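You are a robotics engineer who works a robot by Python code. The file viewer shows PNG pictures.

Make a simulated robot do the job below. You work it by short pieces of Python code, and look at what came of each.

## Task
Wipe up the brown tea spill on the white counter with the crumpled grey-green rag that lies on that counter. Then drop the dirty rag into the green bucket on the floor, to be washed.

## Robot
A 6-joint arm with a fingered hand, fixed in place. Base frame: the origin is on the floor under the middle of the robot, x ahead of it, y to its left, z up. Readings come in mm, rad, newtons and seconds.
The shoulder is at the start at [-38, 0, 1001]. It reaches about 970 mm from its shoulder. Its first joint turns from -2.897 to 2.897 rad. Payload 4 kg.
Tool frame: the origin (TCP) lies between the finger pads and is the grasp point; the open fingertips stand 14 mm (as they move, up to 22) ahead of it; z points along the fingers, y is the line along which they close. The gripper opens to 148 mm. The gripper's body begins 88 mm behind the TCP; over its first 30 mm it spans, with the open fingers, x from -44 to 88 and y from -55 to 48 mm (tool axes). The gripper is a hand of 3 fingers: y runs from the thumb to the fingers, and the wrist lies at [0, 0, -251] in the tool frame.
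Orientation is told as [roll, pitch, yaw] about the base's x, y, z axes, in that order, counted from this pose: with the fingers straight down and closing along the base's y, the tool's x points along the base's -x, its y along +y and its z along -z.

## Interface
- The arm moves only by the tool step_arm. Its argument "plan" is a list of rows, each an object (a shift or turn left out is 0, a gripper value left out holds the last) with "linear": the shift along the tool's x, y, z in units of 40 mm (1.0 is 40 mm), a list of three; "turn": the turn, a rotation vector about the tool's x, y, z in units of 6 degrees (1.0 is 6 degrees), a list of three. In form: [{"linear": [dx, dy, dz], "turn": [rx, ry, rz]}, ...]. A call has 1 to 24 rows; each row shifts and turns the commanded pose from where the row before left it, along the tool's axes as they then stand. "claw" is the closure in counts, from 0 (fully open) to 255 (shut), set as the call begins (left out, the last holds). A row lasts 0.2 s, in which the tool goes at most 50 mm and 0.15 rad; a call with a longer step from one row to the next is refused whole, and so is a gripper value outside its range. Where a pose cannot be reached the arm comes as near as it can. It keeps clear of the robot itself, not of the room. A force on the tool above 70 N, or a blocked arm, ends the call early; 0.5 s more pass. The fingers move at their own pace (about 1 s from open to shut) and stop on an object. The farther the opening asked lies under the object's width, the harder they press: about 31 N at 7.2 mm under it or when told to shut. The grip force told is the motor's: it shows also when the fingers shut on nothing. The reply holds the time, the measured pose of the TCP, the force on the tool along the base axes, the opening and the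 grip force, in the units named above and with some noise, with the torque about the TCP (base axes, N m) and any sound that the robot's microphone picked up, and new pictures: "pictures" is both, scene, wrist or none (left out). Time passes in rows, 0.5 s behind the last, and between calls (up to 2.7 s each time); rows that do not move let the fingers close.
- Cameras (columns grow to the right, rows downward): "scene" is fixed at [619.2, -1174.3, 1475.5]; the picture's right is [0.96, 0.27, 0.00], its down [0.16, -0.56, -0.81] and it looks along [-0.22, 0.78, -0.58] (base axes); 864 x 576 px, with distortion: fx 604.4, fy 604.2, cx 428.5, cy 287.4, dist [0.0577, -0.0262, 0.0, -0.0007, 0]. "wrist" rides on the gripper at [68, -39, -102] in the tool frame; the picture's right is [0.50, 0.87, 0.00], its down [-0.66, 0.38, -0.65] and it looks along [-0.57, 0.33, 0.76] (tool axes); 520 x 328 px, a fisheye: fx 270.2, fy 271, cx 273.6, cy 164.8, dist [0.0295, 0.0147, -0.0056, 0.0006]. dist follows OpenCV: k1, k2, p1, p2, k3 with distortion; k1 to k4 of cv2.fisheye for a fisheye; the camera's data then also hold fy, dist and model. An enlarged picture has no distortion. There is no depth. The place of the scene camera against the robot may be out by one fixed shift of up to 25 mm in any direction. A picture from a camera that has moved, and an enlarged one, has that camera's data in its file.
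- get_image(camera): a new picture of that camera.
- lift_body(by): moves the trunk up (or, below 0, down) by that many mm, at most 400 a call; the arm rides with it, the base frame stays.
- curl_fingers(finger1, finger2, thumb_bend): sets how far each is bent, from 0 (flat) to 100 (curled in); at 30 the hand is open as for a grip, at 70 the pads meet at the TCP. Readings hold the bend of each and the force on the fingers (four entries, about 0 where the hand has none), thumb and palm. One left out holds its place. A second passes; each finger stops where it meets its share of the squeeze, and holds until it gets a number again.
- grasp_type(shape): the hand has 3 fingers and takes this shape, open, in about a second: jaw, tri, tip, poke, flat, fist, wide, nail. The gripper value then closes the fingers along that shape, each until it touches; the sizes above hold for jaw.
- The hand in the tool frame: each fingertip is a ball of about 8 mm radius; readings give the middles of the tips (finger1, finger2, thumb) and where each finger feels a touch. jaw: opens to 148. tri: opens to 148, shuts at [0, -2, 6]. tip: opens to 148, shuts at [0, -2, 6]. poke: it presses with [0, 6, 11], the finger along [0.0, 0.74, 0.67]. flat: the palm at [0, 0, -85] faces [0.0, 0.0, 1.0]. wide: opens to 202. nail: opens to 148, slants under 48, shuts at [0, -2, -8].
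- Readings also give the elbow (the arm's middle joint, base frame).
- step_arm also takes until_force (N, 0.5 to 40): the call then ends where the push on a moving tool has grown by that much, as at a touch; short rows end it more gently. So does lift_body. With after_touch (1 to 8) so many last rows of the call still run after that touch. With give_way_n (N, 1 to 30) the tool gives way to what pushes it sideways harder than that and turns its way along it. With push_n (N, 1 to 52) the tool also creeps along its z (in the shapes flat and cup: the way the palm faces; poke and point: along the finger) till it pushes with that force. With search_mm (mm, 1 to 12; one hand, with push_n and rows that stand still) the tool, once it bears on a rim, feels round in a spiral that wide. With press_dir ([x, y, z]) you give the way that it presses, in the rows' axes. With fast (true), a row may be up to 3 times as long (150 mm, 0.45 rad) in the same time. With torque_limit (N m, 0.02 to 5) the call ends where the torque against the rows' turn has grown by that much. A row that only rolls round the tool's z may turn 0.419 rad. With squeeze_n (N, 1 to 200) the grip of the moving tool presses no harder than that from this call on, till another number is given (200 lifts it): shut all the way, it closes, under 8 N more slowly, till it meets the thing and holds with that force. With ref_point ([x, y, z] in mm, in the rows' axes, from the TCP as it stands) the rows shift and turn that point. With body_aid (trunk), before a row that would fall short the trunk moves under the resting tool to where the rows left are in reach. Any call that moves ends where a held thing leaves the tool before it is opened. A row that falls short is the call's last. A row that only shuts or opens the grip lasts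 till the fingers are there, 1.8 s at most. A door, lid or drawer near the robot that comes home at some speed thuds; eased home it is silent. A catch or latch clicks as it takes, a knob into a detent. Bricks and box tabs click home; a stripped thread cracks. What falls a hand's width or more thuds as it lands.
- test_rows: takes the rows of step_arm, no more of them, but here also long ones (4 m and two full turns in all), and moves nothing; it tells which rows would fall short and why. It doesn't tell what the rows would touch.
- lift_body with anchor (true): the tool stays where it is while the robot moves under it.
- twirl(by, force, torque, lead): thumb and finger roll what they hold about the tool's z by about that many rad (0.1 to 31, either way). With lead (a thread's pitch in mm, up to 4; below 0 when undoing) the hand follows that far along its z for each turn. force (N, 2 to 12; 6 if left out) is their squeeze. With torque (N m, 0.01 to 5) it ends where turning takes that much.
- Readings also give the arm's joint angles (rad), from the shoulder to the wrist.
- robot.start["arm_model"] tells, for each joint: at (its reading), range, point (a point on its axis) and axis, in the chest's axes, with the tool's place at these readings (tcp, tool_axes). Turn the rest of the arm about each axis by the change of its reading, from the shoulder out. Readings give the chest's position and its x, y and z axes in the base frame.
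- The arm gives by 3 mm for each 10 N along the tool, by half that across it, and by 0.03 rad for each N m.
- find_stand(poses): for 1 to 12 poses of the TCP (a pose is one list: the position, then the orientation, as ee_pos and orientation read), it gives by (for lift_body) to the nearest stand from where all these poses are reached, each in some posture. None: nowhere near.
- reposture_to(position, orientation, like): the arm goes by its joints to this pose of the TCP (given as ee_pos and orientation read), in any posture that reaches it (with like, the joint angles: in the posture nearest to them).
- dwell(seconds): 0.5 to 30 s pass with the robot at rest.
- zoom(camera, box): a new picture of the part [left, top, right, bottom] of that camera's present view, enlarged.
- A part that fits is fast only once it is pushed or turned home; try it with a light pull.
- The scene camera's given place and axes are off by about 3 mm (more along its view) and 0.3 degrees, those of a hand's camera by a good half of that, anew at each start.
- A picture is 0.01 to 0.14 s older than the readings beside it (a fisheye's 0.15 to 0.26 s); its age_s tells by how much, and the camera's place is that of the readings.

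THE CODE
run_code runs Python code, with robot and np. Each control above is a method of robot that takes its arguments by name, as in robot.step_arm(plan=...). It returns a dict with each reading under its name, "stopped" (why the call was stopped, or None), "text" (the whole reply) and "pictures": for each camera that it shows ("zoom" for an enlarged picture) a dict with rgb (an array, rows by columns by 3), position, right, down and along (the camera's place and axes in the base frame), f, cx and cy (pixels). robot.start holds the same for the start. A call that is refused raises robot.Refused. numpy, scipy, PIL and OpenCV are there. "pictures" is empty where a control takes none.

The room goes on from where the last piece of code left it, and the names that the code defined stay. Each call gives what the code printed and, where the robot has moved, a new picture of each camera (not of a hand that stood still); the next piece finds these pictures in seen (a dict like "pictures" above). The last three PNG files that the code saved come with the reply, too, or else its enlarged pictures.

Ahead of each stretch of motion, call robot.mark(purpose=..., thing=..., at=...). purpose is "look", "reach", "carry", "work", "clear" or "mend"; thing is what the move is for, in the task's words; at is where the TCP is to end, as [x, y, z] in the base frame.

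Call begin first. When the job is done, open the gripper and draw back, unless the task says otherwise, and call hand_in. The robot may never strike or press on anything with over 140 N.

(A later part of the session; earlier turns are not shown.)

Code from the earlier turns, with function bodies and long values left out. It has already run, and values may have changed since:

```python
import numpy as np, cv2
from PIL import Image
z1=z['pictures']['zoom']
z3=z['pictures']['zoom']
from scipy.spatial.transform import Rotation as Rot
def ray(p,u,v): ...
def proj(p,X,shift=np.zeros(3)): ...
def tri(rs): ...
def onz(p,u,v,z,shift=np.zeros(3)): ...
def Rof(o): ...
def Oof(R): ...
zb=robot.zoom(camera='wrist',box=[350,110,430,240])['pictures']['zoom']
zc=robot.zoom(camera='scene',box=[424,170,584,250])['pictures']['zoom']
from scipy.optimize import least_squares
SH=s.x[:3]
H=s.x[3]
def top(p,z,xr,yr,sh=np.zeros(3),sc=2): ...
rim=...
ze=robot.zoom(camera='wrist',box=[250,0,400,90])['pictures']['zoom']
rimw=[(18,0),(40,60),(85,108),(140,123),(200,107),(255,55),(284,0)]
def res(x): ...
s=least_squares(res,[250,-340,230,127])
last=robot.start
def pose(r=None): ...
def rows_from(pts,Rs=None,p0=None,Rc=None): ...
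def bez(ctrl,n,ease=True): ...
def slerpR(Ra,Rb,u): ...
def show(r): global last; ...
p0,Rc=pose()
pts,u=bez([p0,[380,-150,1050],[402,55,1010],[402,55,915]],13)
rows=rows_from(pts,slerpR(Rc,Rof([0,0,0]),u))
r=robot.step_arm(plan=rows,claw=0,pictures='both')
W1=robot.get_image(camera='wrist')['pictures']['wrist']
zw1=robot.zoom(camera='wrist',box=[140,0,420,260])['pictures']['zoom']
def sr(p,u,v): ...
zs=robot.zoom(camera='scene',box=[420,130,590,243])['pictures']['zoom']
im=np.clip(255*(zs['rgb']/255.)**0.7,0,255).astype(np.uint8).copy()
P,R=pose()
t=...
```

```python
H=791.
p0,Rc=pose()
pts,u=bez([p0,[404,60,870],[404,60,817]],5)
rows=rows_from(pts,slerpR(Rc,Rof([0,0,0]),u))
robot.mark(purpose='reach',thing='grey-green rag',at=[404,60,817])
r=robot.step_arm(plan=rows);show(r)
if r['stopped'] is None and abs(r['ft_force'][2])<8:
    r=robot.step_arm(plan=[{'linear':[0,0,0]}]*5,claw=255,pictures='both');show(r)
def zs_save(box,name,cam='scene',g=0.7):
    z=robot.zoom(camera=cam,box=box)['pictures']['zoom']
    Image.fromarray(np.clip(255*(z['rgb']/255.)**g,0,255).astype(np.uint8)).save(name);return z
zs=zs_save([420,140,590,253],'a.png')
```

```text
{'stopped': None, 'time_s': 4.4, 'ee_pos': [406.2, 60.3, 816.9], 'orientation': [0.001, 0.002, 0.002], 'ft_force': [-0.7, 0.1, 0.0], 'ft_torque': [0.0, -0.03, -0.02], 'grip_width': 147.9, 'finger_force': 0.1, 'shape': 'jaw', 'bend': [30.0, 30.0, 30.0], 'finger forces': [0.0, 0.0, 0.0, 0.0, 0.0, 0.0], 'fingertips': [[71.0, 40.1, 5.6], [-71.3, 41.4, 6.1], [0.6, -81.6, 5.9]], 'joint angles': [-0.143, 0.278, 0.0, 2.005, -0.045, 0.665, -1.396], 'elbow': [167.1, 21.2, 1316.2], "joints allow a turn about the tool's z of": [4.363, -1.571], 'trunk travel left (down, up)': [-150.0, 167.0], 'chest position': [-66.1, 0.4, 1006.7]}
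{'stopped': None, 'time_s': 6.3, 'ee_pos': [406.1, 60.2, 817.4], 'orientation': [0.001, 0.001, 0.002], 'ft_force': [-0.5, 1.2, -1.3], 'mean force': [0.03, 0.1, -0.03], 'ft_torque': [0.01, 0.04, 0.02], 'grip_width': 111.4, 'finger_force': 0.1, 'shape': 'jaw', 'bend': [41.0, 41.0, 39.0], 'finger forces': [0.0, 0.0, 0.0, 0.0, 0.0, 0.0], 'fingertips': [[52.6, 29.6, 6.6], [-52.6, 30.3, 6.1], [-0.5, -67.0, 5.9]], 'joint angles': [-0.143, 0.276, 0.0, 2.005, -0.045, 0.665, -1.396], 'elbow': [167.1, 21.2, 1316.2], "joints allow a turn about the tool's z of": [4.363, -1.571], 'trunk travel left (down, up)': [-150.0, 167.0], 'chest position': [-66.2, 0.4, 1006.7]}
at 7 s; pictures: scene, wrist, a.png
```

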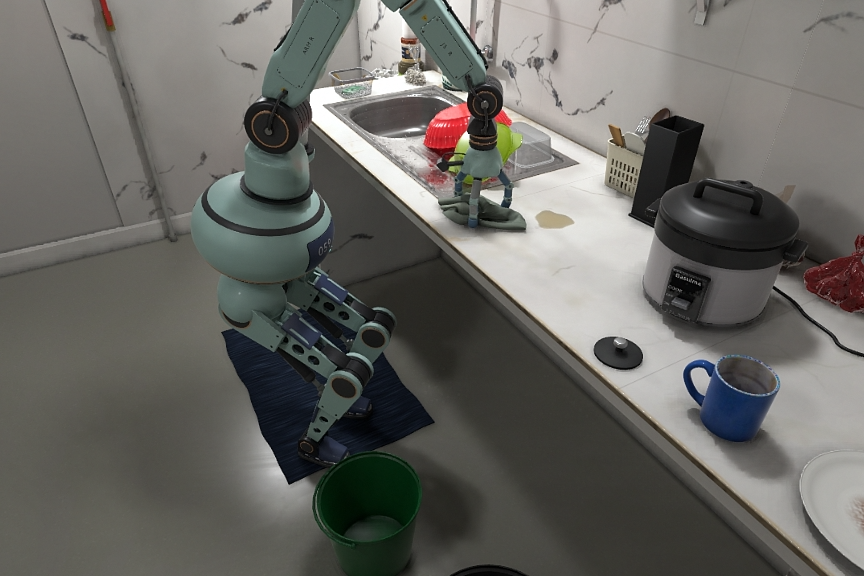

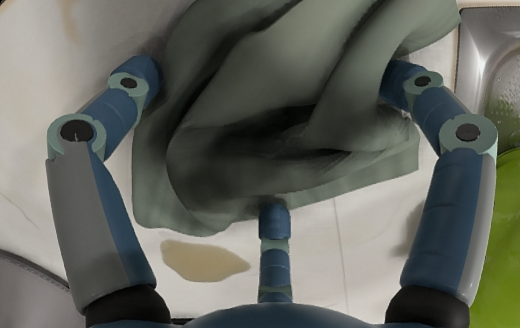

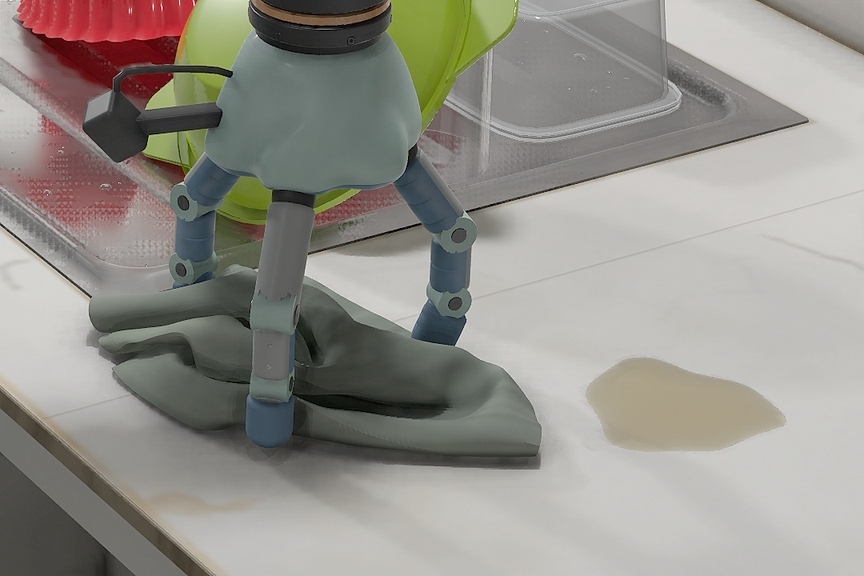

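```python
print(r['text'])
g=robot.get_image(camera='wrist');print(g['text'])
Image.fromarray(g['pictures']['wrist']['rgb']).save('b.png')
zs=zs_save([420,140,590,253],'a.png')
```

```text
time_s: 6.3
ee_pos: [406.1, 60.2, 817.4]
orientation: [0.001, 0.001, 0.002]
ft_force: [-0.5, 1.2, -1.3]
mean force: [0.03, 0.1, -0.03]
ft_torque: [0.01, 0.04, 0.02]
grip_width: 111.4
finger_force: 0.1
shape: jaw
bend: [41.0, 41.0, 39.0]
finger forces: [0.0, 0.0, 0.0, 0.0, 0.0, 0.0]
fingertips: [[52.6, 29.6, 6.6], [-52.6, 30.3, 6.1], [-0.5, -67.0, 5.9]]
joint angles: [-0.143, 0.276, 0.0, 2.005, -0.045, 0.665, -1.396]
elbow: [167.1, 21.2, 1316.2]
joints allow a turn about the tool's z of: [4.363, -1.571]
trunk travel left (down, up): [-150.0, 167.0]
chest position: [-66.2, 0.4, 1006.7]
chest axes: [[0.9806, 0.0, -0.196], [0.0, 1.0, 0.0], [0.196, 0.0, 0.9806]]
taken
at 7 s; pictures: b.png, a.png
```

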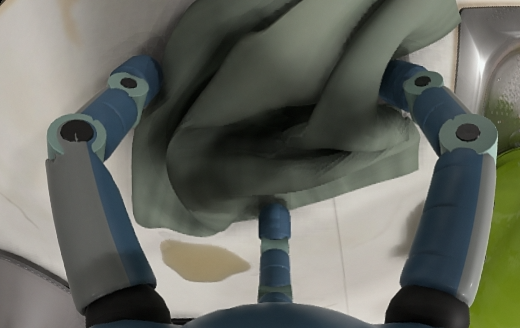

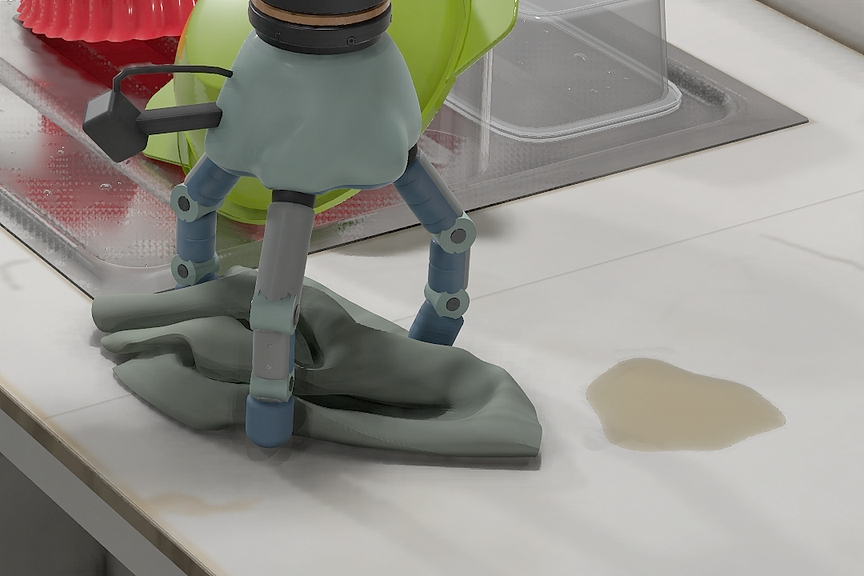

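```python
r=robot.step_arm(plan=[{'linear':[0,0,0]}]*8,claw=255);show(r)
zs=zs_save([420,140,590,253],'a.png')
```

```text
{'stopped': None, 'time_s': 8.7, 'ee_pos': [406.1, 60.2, 817.4], 'orientation': [0.001, 0.001, 0.002], 'ft_force': [0.4, 0.0, -0.2], 'mean force': [0.03, -0.15, -0.03], 'ft_torque': [0.01, 0.0, -0.01], 'grip_width': 70.3, 'finger_force': 0.0, 'shape': 'jaw', 'bend': [59.0, 60.0, 41.0], 'finger forces': [0.0, 0.1, 0.0, 0.1, 0.1, 0.0], 'fingertips': [[23.1, 14.2, 6.3], [-23.3, 12.6, 5.7], [0.1, -68.2, 6.2]], 'joint angles': [-0.143, 0.276, 0.0, 2.005, -0.045, 0.665, -1.396], 'elbow': [167.1, 21.2, 1316.2], "joints allow a turn about the tool's z of": [4.363, -1.571], 'trunk travel left (down, up)': [-150.0, 167.0], 'chest position': [-66.2, 0.4, 1006.7]}
at 9 s; pictures: scene, wrist, a.png
```

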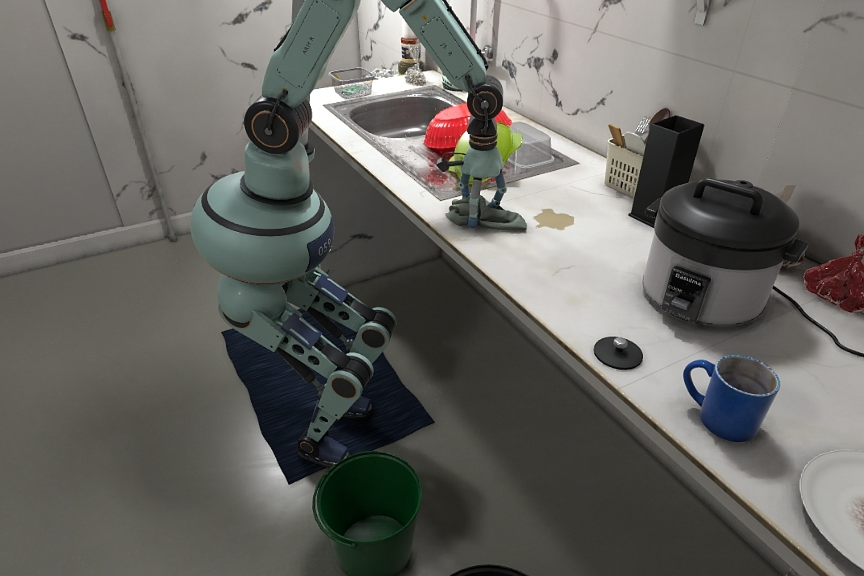

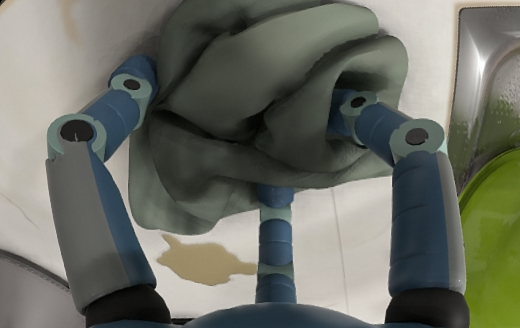

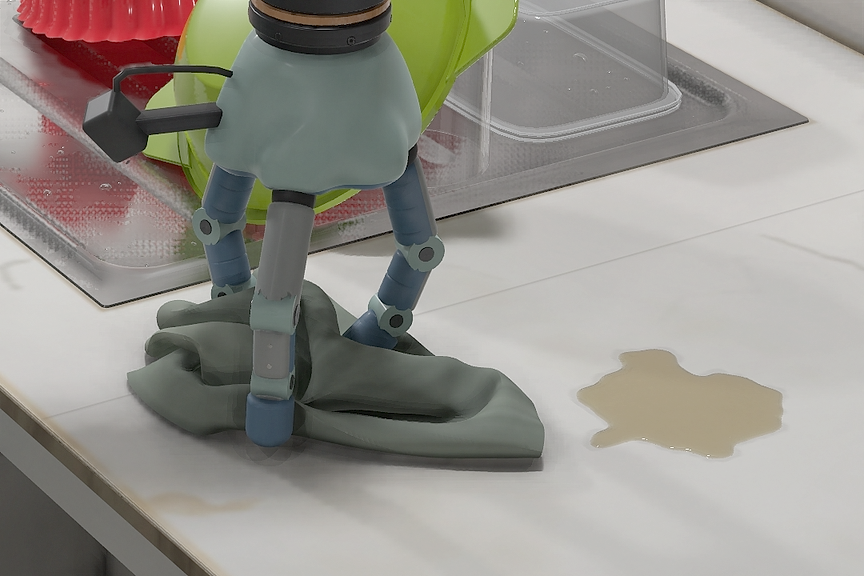

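```python
r=robot.step_arm(plan=[{'linear':[0,0,0]}]*8,claw=255);show(r)
zs=zs_save([420,140,590,253],'a.png')
```

```text
{'stopped': None, 'time_s': 13.5, 'ee_pos': [405.3, 60.8, 816.8], 'orientation': [0.001, 0.001, 0.002], 'ft_force': [0.2, -0.5, 0.6], 'mean force': [-0.03, -0.16, 0.87], 'ft_torque': [0.02, -0.04, 0.0], 'grip_width': 20.9, 'finger_force': 31.1, 'shape': 'jaw', 'bend': [72.0, 72.0, 56.0], 'finger forces': [0.1, 0.0, 0.0, 0.0, 0.1, 0.0], 'fingertips': [[7.6, -9.9, 3.9], [-7.5, -11.5, 5.2], [-0.1, -28.9, 3.0]], 'joint angles': [-0.143, 0.276, 0.0, 2.005, -0.045, 0.665, -1.396], 'elbow': [164.7, 17.6, 1318.7], "joints allow a turn about the tool's z of": [4.363, -1.571], 'trunk travel left (down, up)': [-150.0, 167.0], 'chest position': [-66.3, 0.4, 1006.7]}
at 14 s; pictures: scene, wrist, a.png
```

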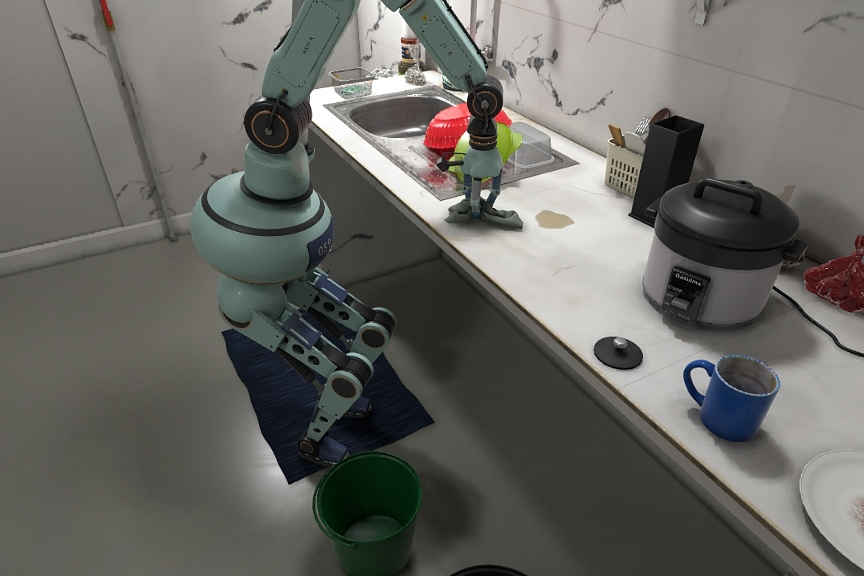

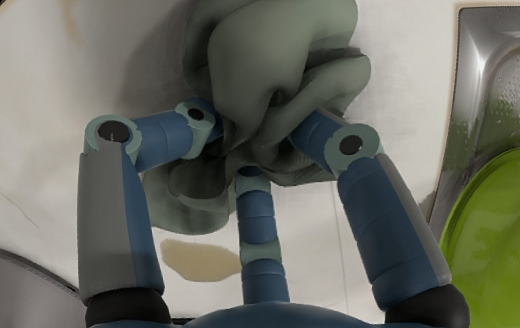

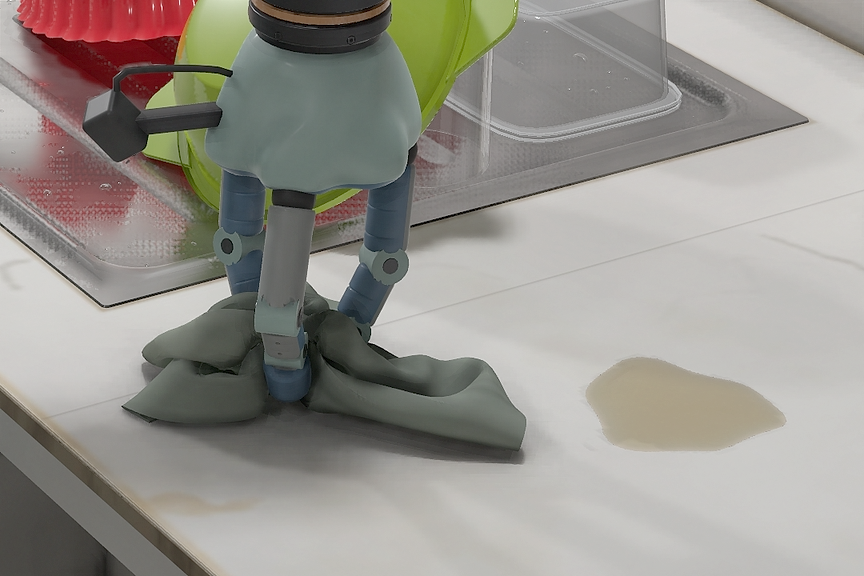

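```python
p0,Rc=pose()
pts,u=bez([p0,[405,62,915],[540,95,915],[572,101,865]],9)
rows=rows_from(pts,slerpR(Rc,Rof([0,0,0]),u))
robot.mark(purpose='carry',thing='grey-green rag to the tea spill',at=[572,101,820])
r=robot.step_arm(plan=rows);show(r)
zs=zs_save([470,150,640,263],'a.png')
```

```text
{'stopped': None, 'time_s': 16.0, 'ee_pos': [571.9, 99.7, 866.7], 'orientation': [0.001, 0.0, -0.007], 'ft_force': [-0.9, 0.9, 0.2], 'ft_torque': [0.0, 0.02, -0.01], 'grip_width': 20.5, 'finger_force': 31.0, 'shape': 'jaw', 'bend': [72.0, 72.0, 56.0], 'finger forces': [0.0, 0.1, 0.1, 0.0, 0.0, 0.0], 'fingertips': [[7.6, -9.9, 3.9], [-7.5, -11.5, 5.2], [-0.1, -28.9, 3.0]], 'joint angles': [-0.171, 0.593, 0.0, 1.251, -0.037, 1.105, -1.379], 'elbow': [252.8, 39.1, 1238.5], "joints allow a turn about the tool's z of": [4.363, -1.571], 'trunk travel left (down, up)': [-150.0, 167.0], 'chest position': [-66.2, 0.4, 1006.7]}
at 16 s; pictures: scene, wrist, a.png
```

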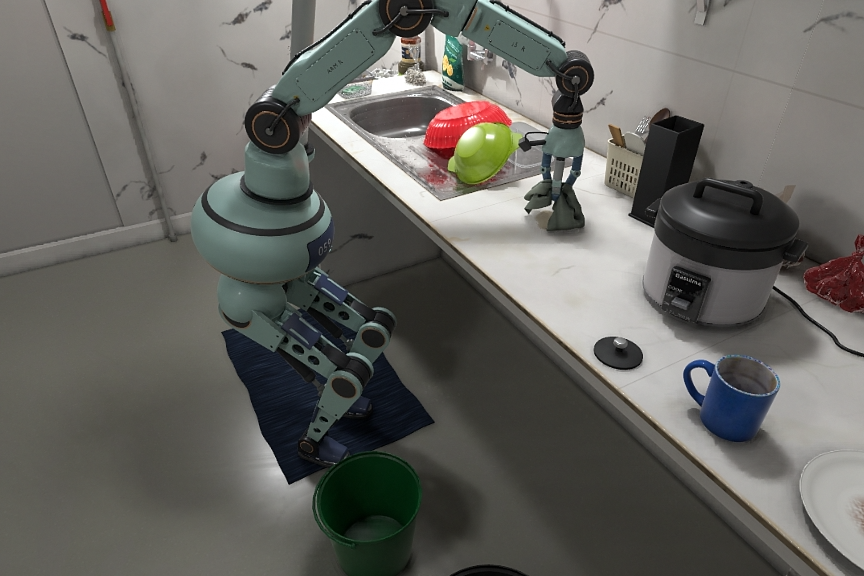

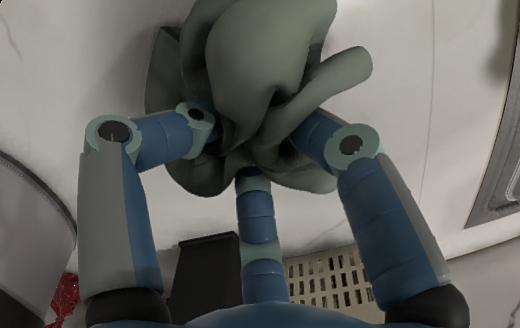

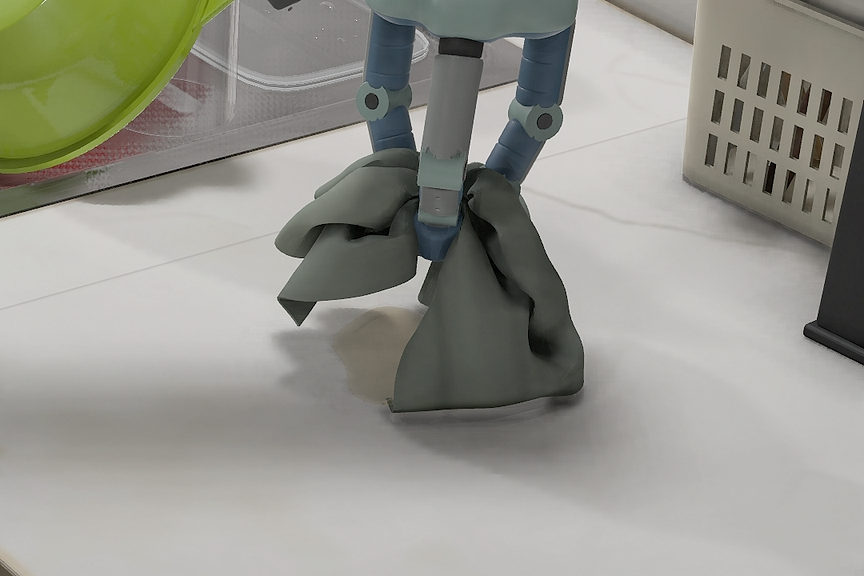

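```python
print(onz(zs,390,410,H,SH),onz(zs,583,392,H,SH))
p0,Rc=pose()
pts=[[582,93,852],[592,85,838],[598,80,826],[600,78,818],[600,78,812],[600,78,806],[600,78,801],[600,78,797]]
rows=rows_from(pts)
robot.mark(purpose='work',thing='wipe the tea spill with the rag',at=[600,78,808])
r=robot.step_arm(plan=rows,until_force=5);show(r)
zs=zs_save([470,150,640,263],'a.png')
```

```text
[565.4  34.8 791. ] [645.7  74.1 791. ]
{'stopped': "stopped in row 6: the force on the tool changed by as much as was asked; the commanded pose now lies on the row's line, as far along as the tool got", 'time_s': 19.7, 'ee_pos': [600.2, 77.3, 818.6], 'orientation': [-0.005, -0.002, -0.008], 'ft_force': [0.3, 0.7, 1.1], 'ft_torque': [-0.01, -0.02, 0.0], 'grip_width': 20.4, 'finger_force': 31.3, 'shape': 'jaw', 'bend': [72.0, 72.0, 56.0], 'finger forces': [0.0, 0.1, 0.1, 0.0, 0.1, 0.1], 'fingertips': [[7.6, -9.9, 3.9], [-7.5, -11.5, 5.2], [-0.1, -28.9, 3.0]], 'joint angles': [-0.126, 0.717, 0.0, 1.148, -0.03, 1.079, -1.426], 'elbow': [278.4, 37.5, 1198.2], "joints allow a turn about the tool's z of": [4.363, -1.571], 'trunk travel left (down, up)': [-150.0, 167.0], 'chest position': [-66.5, 0.4, 1006.7], 'stopped in row 6': "the force on the tool changed by as much as was asked; the commanded pose now lies on the row's line, as far along as the tool got"}
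at 20 s; pictures: scene, wrist, a.png
```

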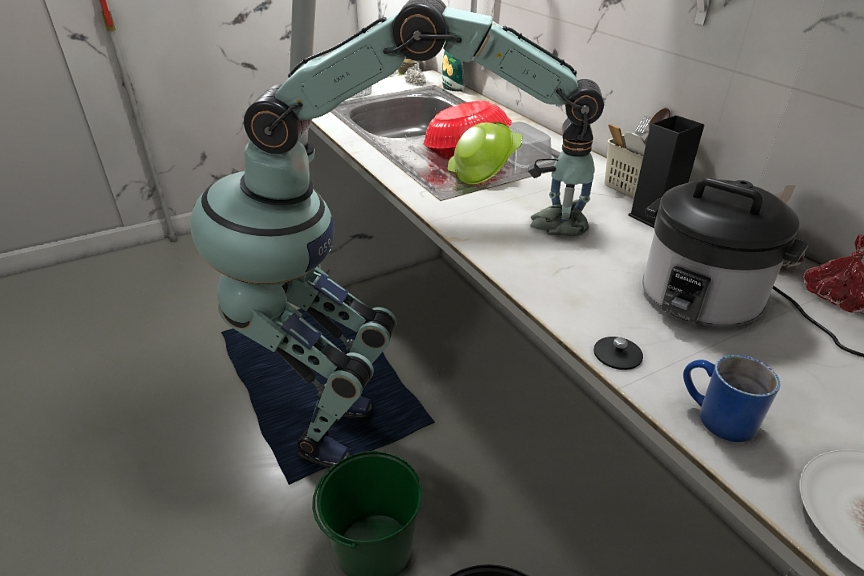

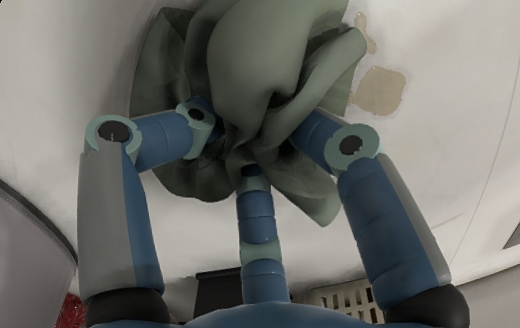

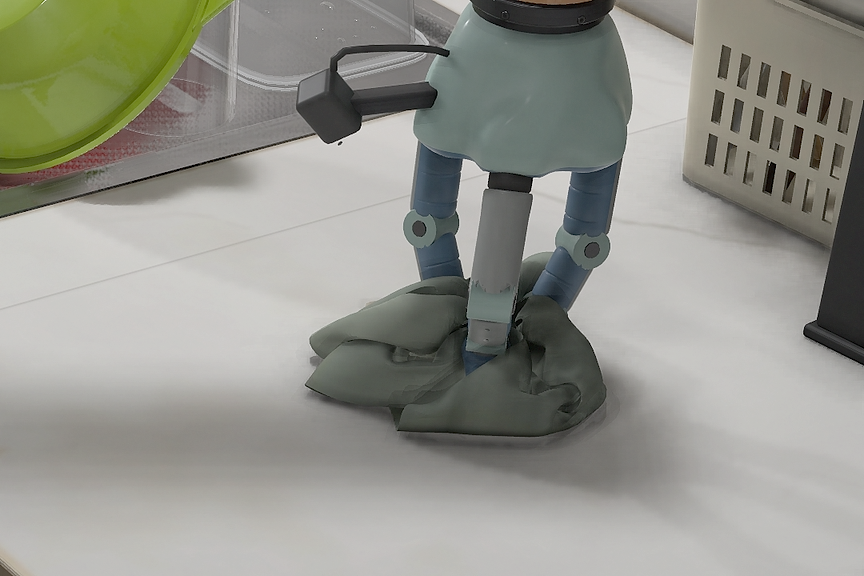

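```python
p0,Rc=pose()
C=np.array([573.,81+19])
a0=np.arctan2(p0[1]-C[1],p0[0]-C[0]);print(a0,np.hypot(*(p0[:2]-C)))
pts=[]
for i in range(1,25):
    a=a0+i*2*np.pi/19
    rr=36+min(i,4)*1.0
    pts.append([C[0]+rr*np.cos(a),C[1]+rr*np.sin(a),p0[2]])
rows=rows_from(pts)
for q in rows:q['linear'][2]=0.
robot.mark(purpose='work',thing='wipe the tea spill with the rag',at=[float(x) for x in pts[-1]])
r=robot.step_arm(plan=rows,push_n=6);show(r)
zs=zs_save([470,150,640,263],'a.png')
```

```text
-0.6954610805522148 35.4278139319942
{'stopped': None, 'time_s': 25.3, 'ee_pos': [596.5, 131.0, 817.0], 'orientation': [-0.005, -0.008, -0.008], 'ft_force': [1.6, -2.2, 6.2], 'ft_torque': [-0.12, -0.07, 0.0], 'grip_width': 20.4, 'finger_force': 30.9, 'shape': 'jaw', 'bend': [72.0, 72.0, 56.0], 'finger forces': [0.1, 0.0, 0.0, 0.0, 0.0, 0.0], 'fingertips': [[7.6, -9.9, 3.9], [-7.5, -11.5, 5.2], [-0.1, -28.9, 3.0]], 'joint angles': [-0.216, 0.738, 0.0, 1.124, -0.054, 1.082, -1.326], 'elbow': [279.9, 59.4, 1194.5], "joints allow a turn about the tool's z of": [4.189, -1.571], 'trunk travel left (down, up)': [-150.0, 167.0], 'chest position': [-66.6, 0.3, 1006.7]}
at 25 s; pictures: scene, wrist, a.png
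```

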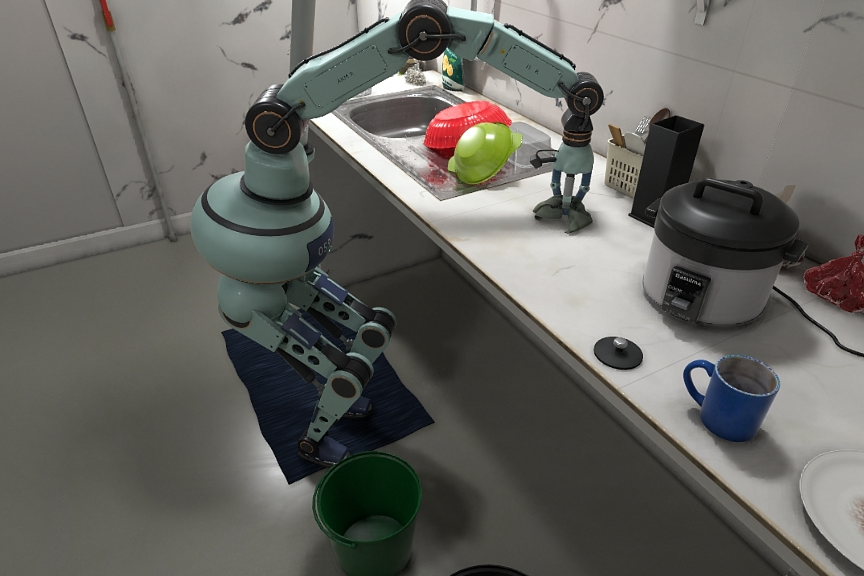

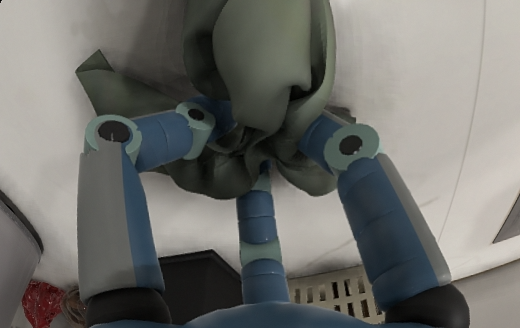

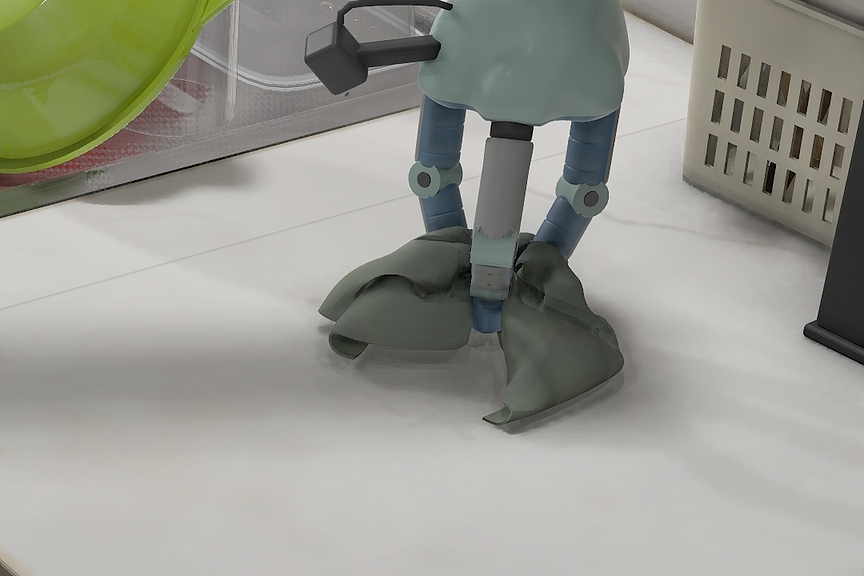

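```python
p0,Rc=pose()
a0=np.arctan2(p0[1]-C[1],p0[0]-C[0])
pts=[];a=a0;rr=39.
for i in range(1,19):
    a+=min(11/max(rr,1),0.7); rr=39*(1-(i/18.)**1.6)
    pts.append([C[0]+rr*np.cos(a),C[1]+rr*np.sin(a),p0[2]])
print(np.array(pts))
rows=rows_from(pts)
for q in rows:q['linear'][2]=0.
robot.mark(purpose='work',thing='wipe the tea spill with the rag',at=[float(x) for x in pts[-1]])
r=robot.step_arm(plan=rows,push_n=6);show(r)
zs=zs_save([470,150,640,263],'a.png')
```

```text
[[586.8 136.1 817. ]
 [576.1 137.7 817. ]
 [565.4 136.  817. ]
 [555.7 131.  817. ]
 [548.2 123.2 817. ]
 [543.7 113.4 817. ]
 [542.7 102.7 817. ]
 [545.7  92.3 817. ]
 [552.4  83.9 817. ]
 [561.9  79.  817. ]
 [572.5  78.7 817. ]
 [581.8  83.6 817. ]
 [587.   92.6 817. ]
 [585.6 102.7 817. ]
 [579.1 107.8 817. ]
 [572.8 106.7 817. ]
 [570.7 102.5 817. ]
 [573.  100.  817. ]]
{'stopped': None, 'time_s': 29.2, 'ee_pos': [573.0, 103.8, 816.5], 'orientation': [0.001, -0.006, -0.007], 'ft_force': [-1.1, 2.0, 6.8], 'ft_torque': [-0.09, -0.05, 0.02], 'grip_width': 20.4, 'finger_force': 31.4, 'shape': 'jaw', 'bend': [72.0, 72.0, 56.0], 'finger forces': [0.0, 0.0, 0.1, 0.1, 0.0, 0.0], 'fingertips': [[8.3, -9.8, 5.0], [-7.5, -11.5, 5.2], [-0.2, -28.3, 2.1]], 'joint angles': [-0.176, 0.653, 0.0, 1.288, -0.042, 1.002, -1.368], 'elbow': [264.8, 46.7, 1222.1], "joints allow a turn about the tool's z of": [4.363, -1.571], 'trunk travel left (down, up)': [-150.0, 167.0], 'chest position': [-66.7, 0.5, 1006.7]}
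at 29 s; pictures: scene, wrist, a.png
```

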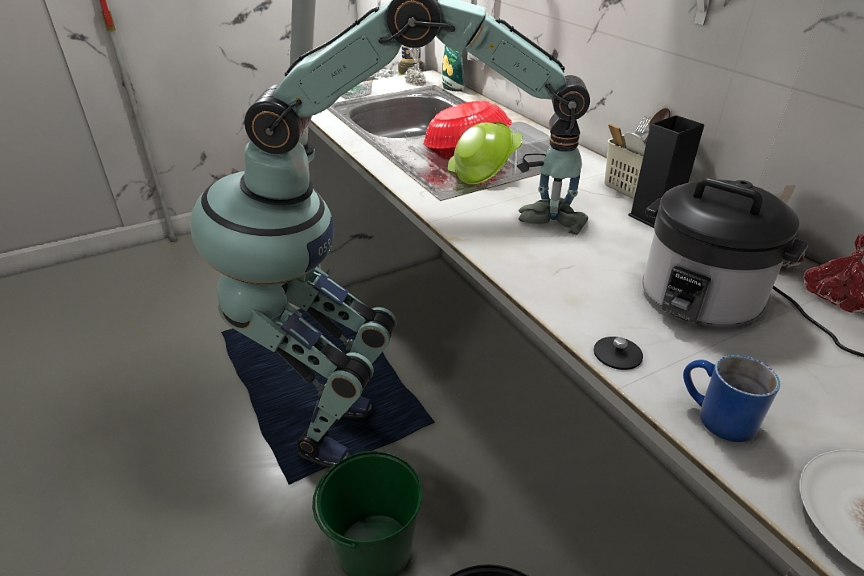

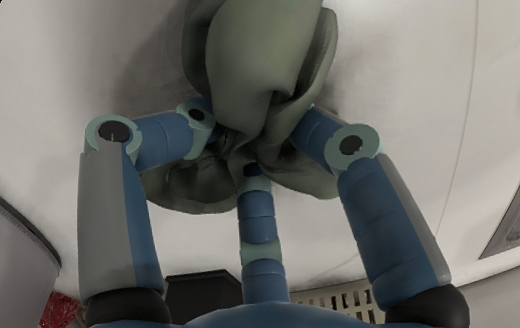

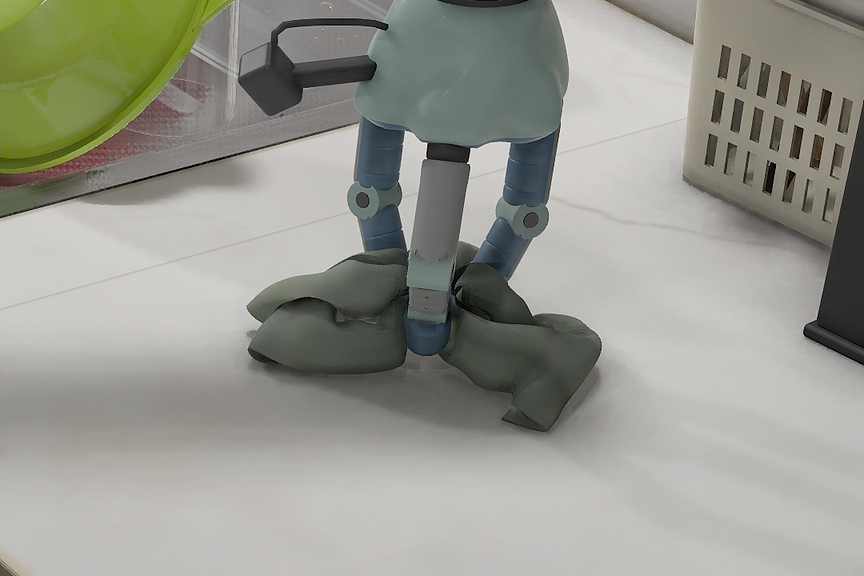

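```python
p0,Rc=pose()
pts,u=bez([p0,[573,102,930],[540,55,950],[490,-15,950]],8)
rows=rows_from(pts,slerpR(Rc,Rof([0,0,0]),u))
robot.mark(purpose='carry',thing='dirty rag to the green bucket',at=[248,-318,340])
r=robot.step_arm(plan=rows);show(r)
zs=zs_save([490,170,630,263],'a.png',g=1.0)
zt=robot.zoom(camera='scene',box=[400,110,700,310])['pictures']['zoom']
Image.fromarray(top(zt,H,(380,760),(-120,280),SH,2)).save('b.png')
zw=zs_save([230,120,480,290],'c.png','wrist',1.0)
```

```text
{'stopped': None, 'time_s': 31.6, 'ee_pos': [491.1, -17.6, 948.2], 'orientation': [0.002, 0.001, 0.001], 'ft_force': [0.2, 0.0, -0.5], 'ft_torque': [0.03, 0.0, 0.0], 'grip_width': 20.5, 'finger_force': 30.7, 'shape': 'jaw', 'bend': [72.0, 72.0, 56.0], 'finger forces': [0.0, 0.1, 0.1, 0.0, 0.0, 0.1], 'fingertips': [[7.5, -10.0, 4.9], [-7.5, -11.5, 5.2], [-0.2, -28.3, 2.1]], 'joint angles': [0.037, 0.269, 0.0, 1.566, 0.009, 1.114, -1.613], 'elbow': [166.1, -6.2, 1319.6], "joints allow a turn about the tool's z of": [4.538, -1.396], 'trunk travel left (down, up)': [-150.0, 167.0], 'chest position': [-66.1, 0.5, 1006.7]}
at 33 s; pictures: scene, wrist, a.png, b.png, c.png
```

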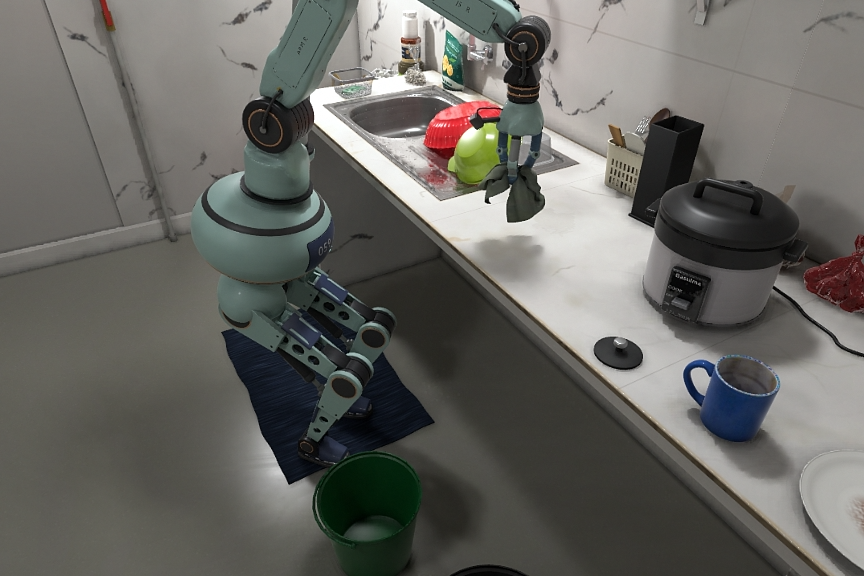

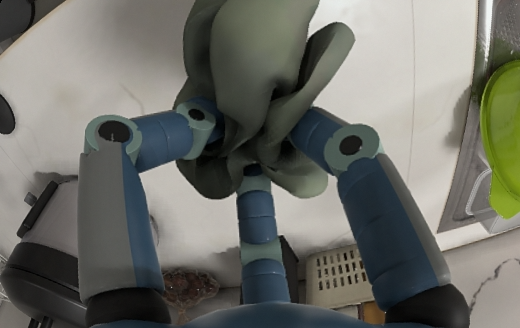

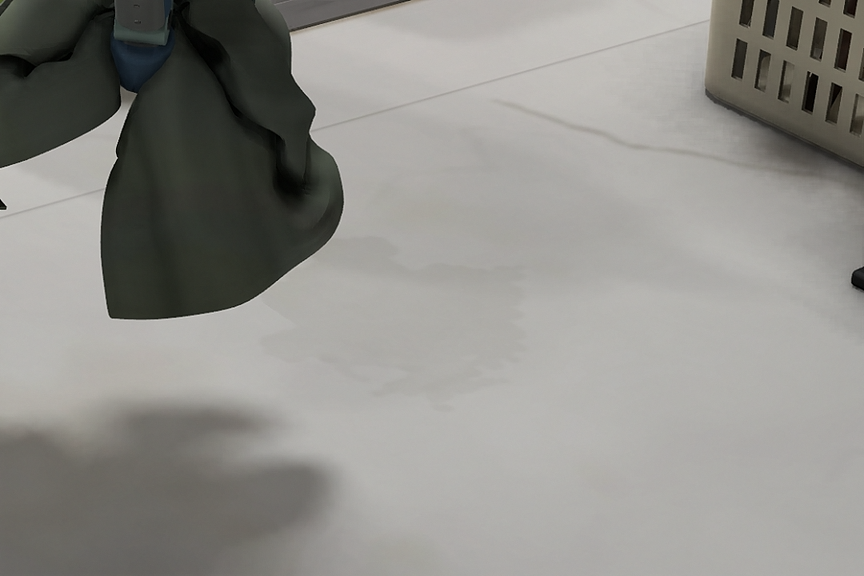

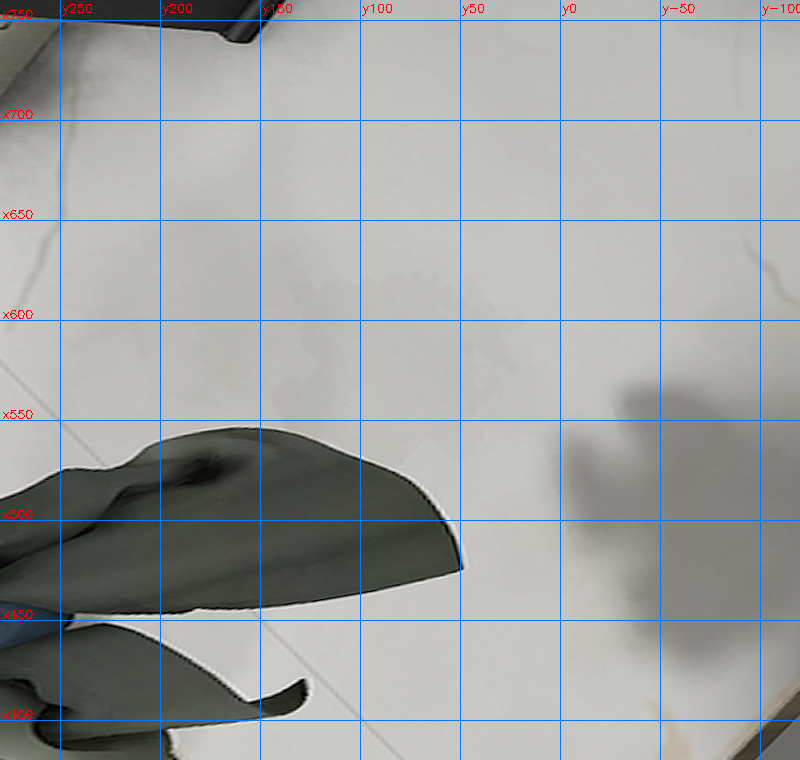

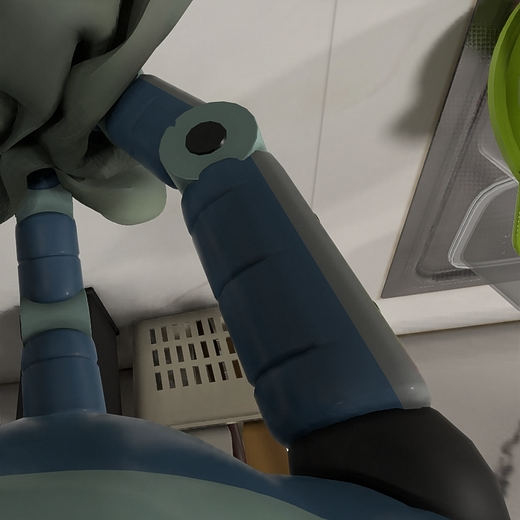

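```python
ims=[robot.zoom(camera='scene',box=[490,170,630,263])['pictures']['zoom'] for i in range(4)]
A=np.mean([i['rgb'].astype(float) for i in ims],0)
A=cv2.GaussianBlur(A,(0,0),1.5)
m=np.median(A[280:380,350:520].reshape(-1,3),0);print(m, A[420:450,560:620].reshape(-1,3).mean(0),A[300:340,540:580].reshape(-1,3).mean(0),A[300:340,470:510].reshape(-1,3).mean(0))
Image.fromarray(np.clip((A-m)*8+128,0,255).astype(np.uint8)).save('a.png')
rb=A[...,0]-A[...,2]
Image.fromarray(np.clip((rb-np.median(rb))*20+128,0,255).astype(np.uint8)).save('b.png')
B=z1['rgb'].astype(float);print('spill before',B[290:320,590:650].reshape(-1,3).mean(0),'counter',B[370:400,650:700].reshape(-1,3).mean(0))
```

```text
[175.3 173.8 169.8] [181.7 180.5 177.4] [179.5 178.4 174.8] [174.8 173.3 169.1]
spill before [131.1 119.   93.9] counter [163.2 162.3 159.5]
at 37 s; pictures: a.png, b.png
```

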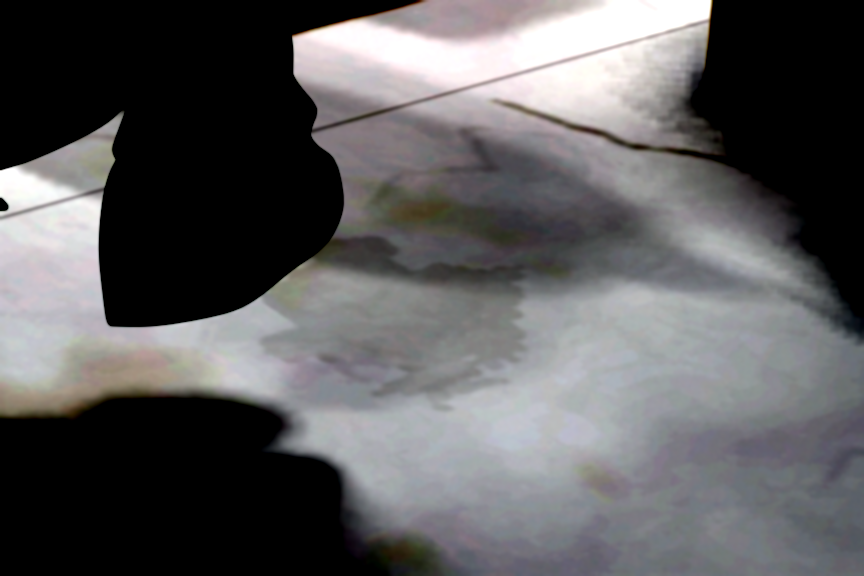

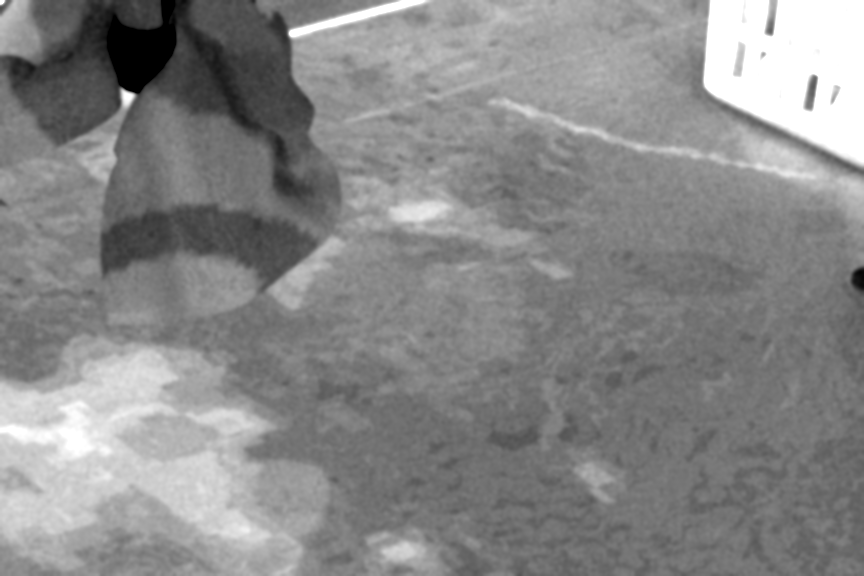

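```python
Wn=robot.get_image(camera='wrist')['pictures']['wrist']
Image.fromarray(top(Wn,H,(380,760),(-120,280),np.zeros(3),2)).save('a.png')
zq=zs_save([490,170,630,263],'b.png',g=1.0)
p0,Rc=pose()
# counter edge: x+y=295
for zt_,yaw in((330,0),(330,-0.6),(380,0)):
    print(zt_,yaw,robot.find_stand(poses=[[248,-318,zt_,0,0,yaw]])['text'])
pts,u=bez([p0,[330,-230,960],[248,-318,900],[248,-318,700],[248,-318,330]],22)
rows=rows_from(pts,slerpR(Rc,Rof([0,0,0]),u))
print(np.c_[pts,(295-pts[:,0]-pts[:,1])/1.414])
print(max(np.linalg.norm(r['linear'])*40 for r in rows))
print(robot.test_rows(plan=rows)['text'])
```

```text
330 0 by: -100.0
330 -0.6 by: -100.0
380 0 by: 0.0
[[ 479.4  -33.   948.9 -107.1]
 [ 457.1  -62.   949.4  -70.8]
 [ 430.8  -96.   948.3  -28.1]
 [ 404.3 -129.7  944.5   14.4]
 [ 378.  -162.9  937.1   56.5]
 [ 352.1 -195.   924.8   97.5]
 [ 327.7 -224.8  905.7  135.8]
 [ 306.2 -250.7  879.1  169.4]
 [ 288.8 -271.2  845.6  196.2]
 [ 275.9 -286.3  807.5  216. ]
 [ 266.7 -296.9  766.9  230. ]
 [ 260.3 -304.2  725.   239.7]
 [ 255.9 -309.2  682.5  246.4]
 [ 252.9 -312.6  639.7  250.9]
 [ 250.9 -314.9  596.7  253.9]
 [ 249.6 -316.3  553.7  255.8]
 [ 248.8 -317.2  510.7  257. ]
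 [ 248.3 -317.7  467.7  257.7]
 [ 248.1 -317.9  424.7  258. ]
 [ 248.  -318.   381.6  258.1]
 [ 248.  -318.   347.2  258.1]
 [ 248.  -318.   330.   258.1]]
43.032534733546946
would fall short: row 17, 19 (row 17: joint 6 at its end (1 is at the shoulder); short by 44.0 mm and 0.017 rad; another posture of the arm reaches the last pose; with body_aid the robot looks for a place from which the rows are in reach)
fingertips at the last pose, as now bent (base frame): [[239.0, -330.0, 327.0], [253.0, -331.0, 327.0], [246.0, -348.0, 330.0]]
at 41 s; pictures: scene, wrist, a.png, b.png
```

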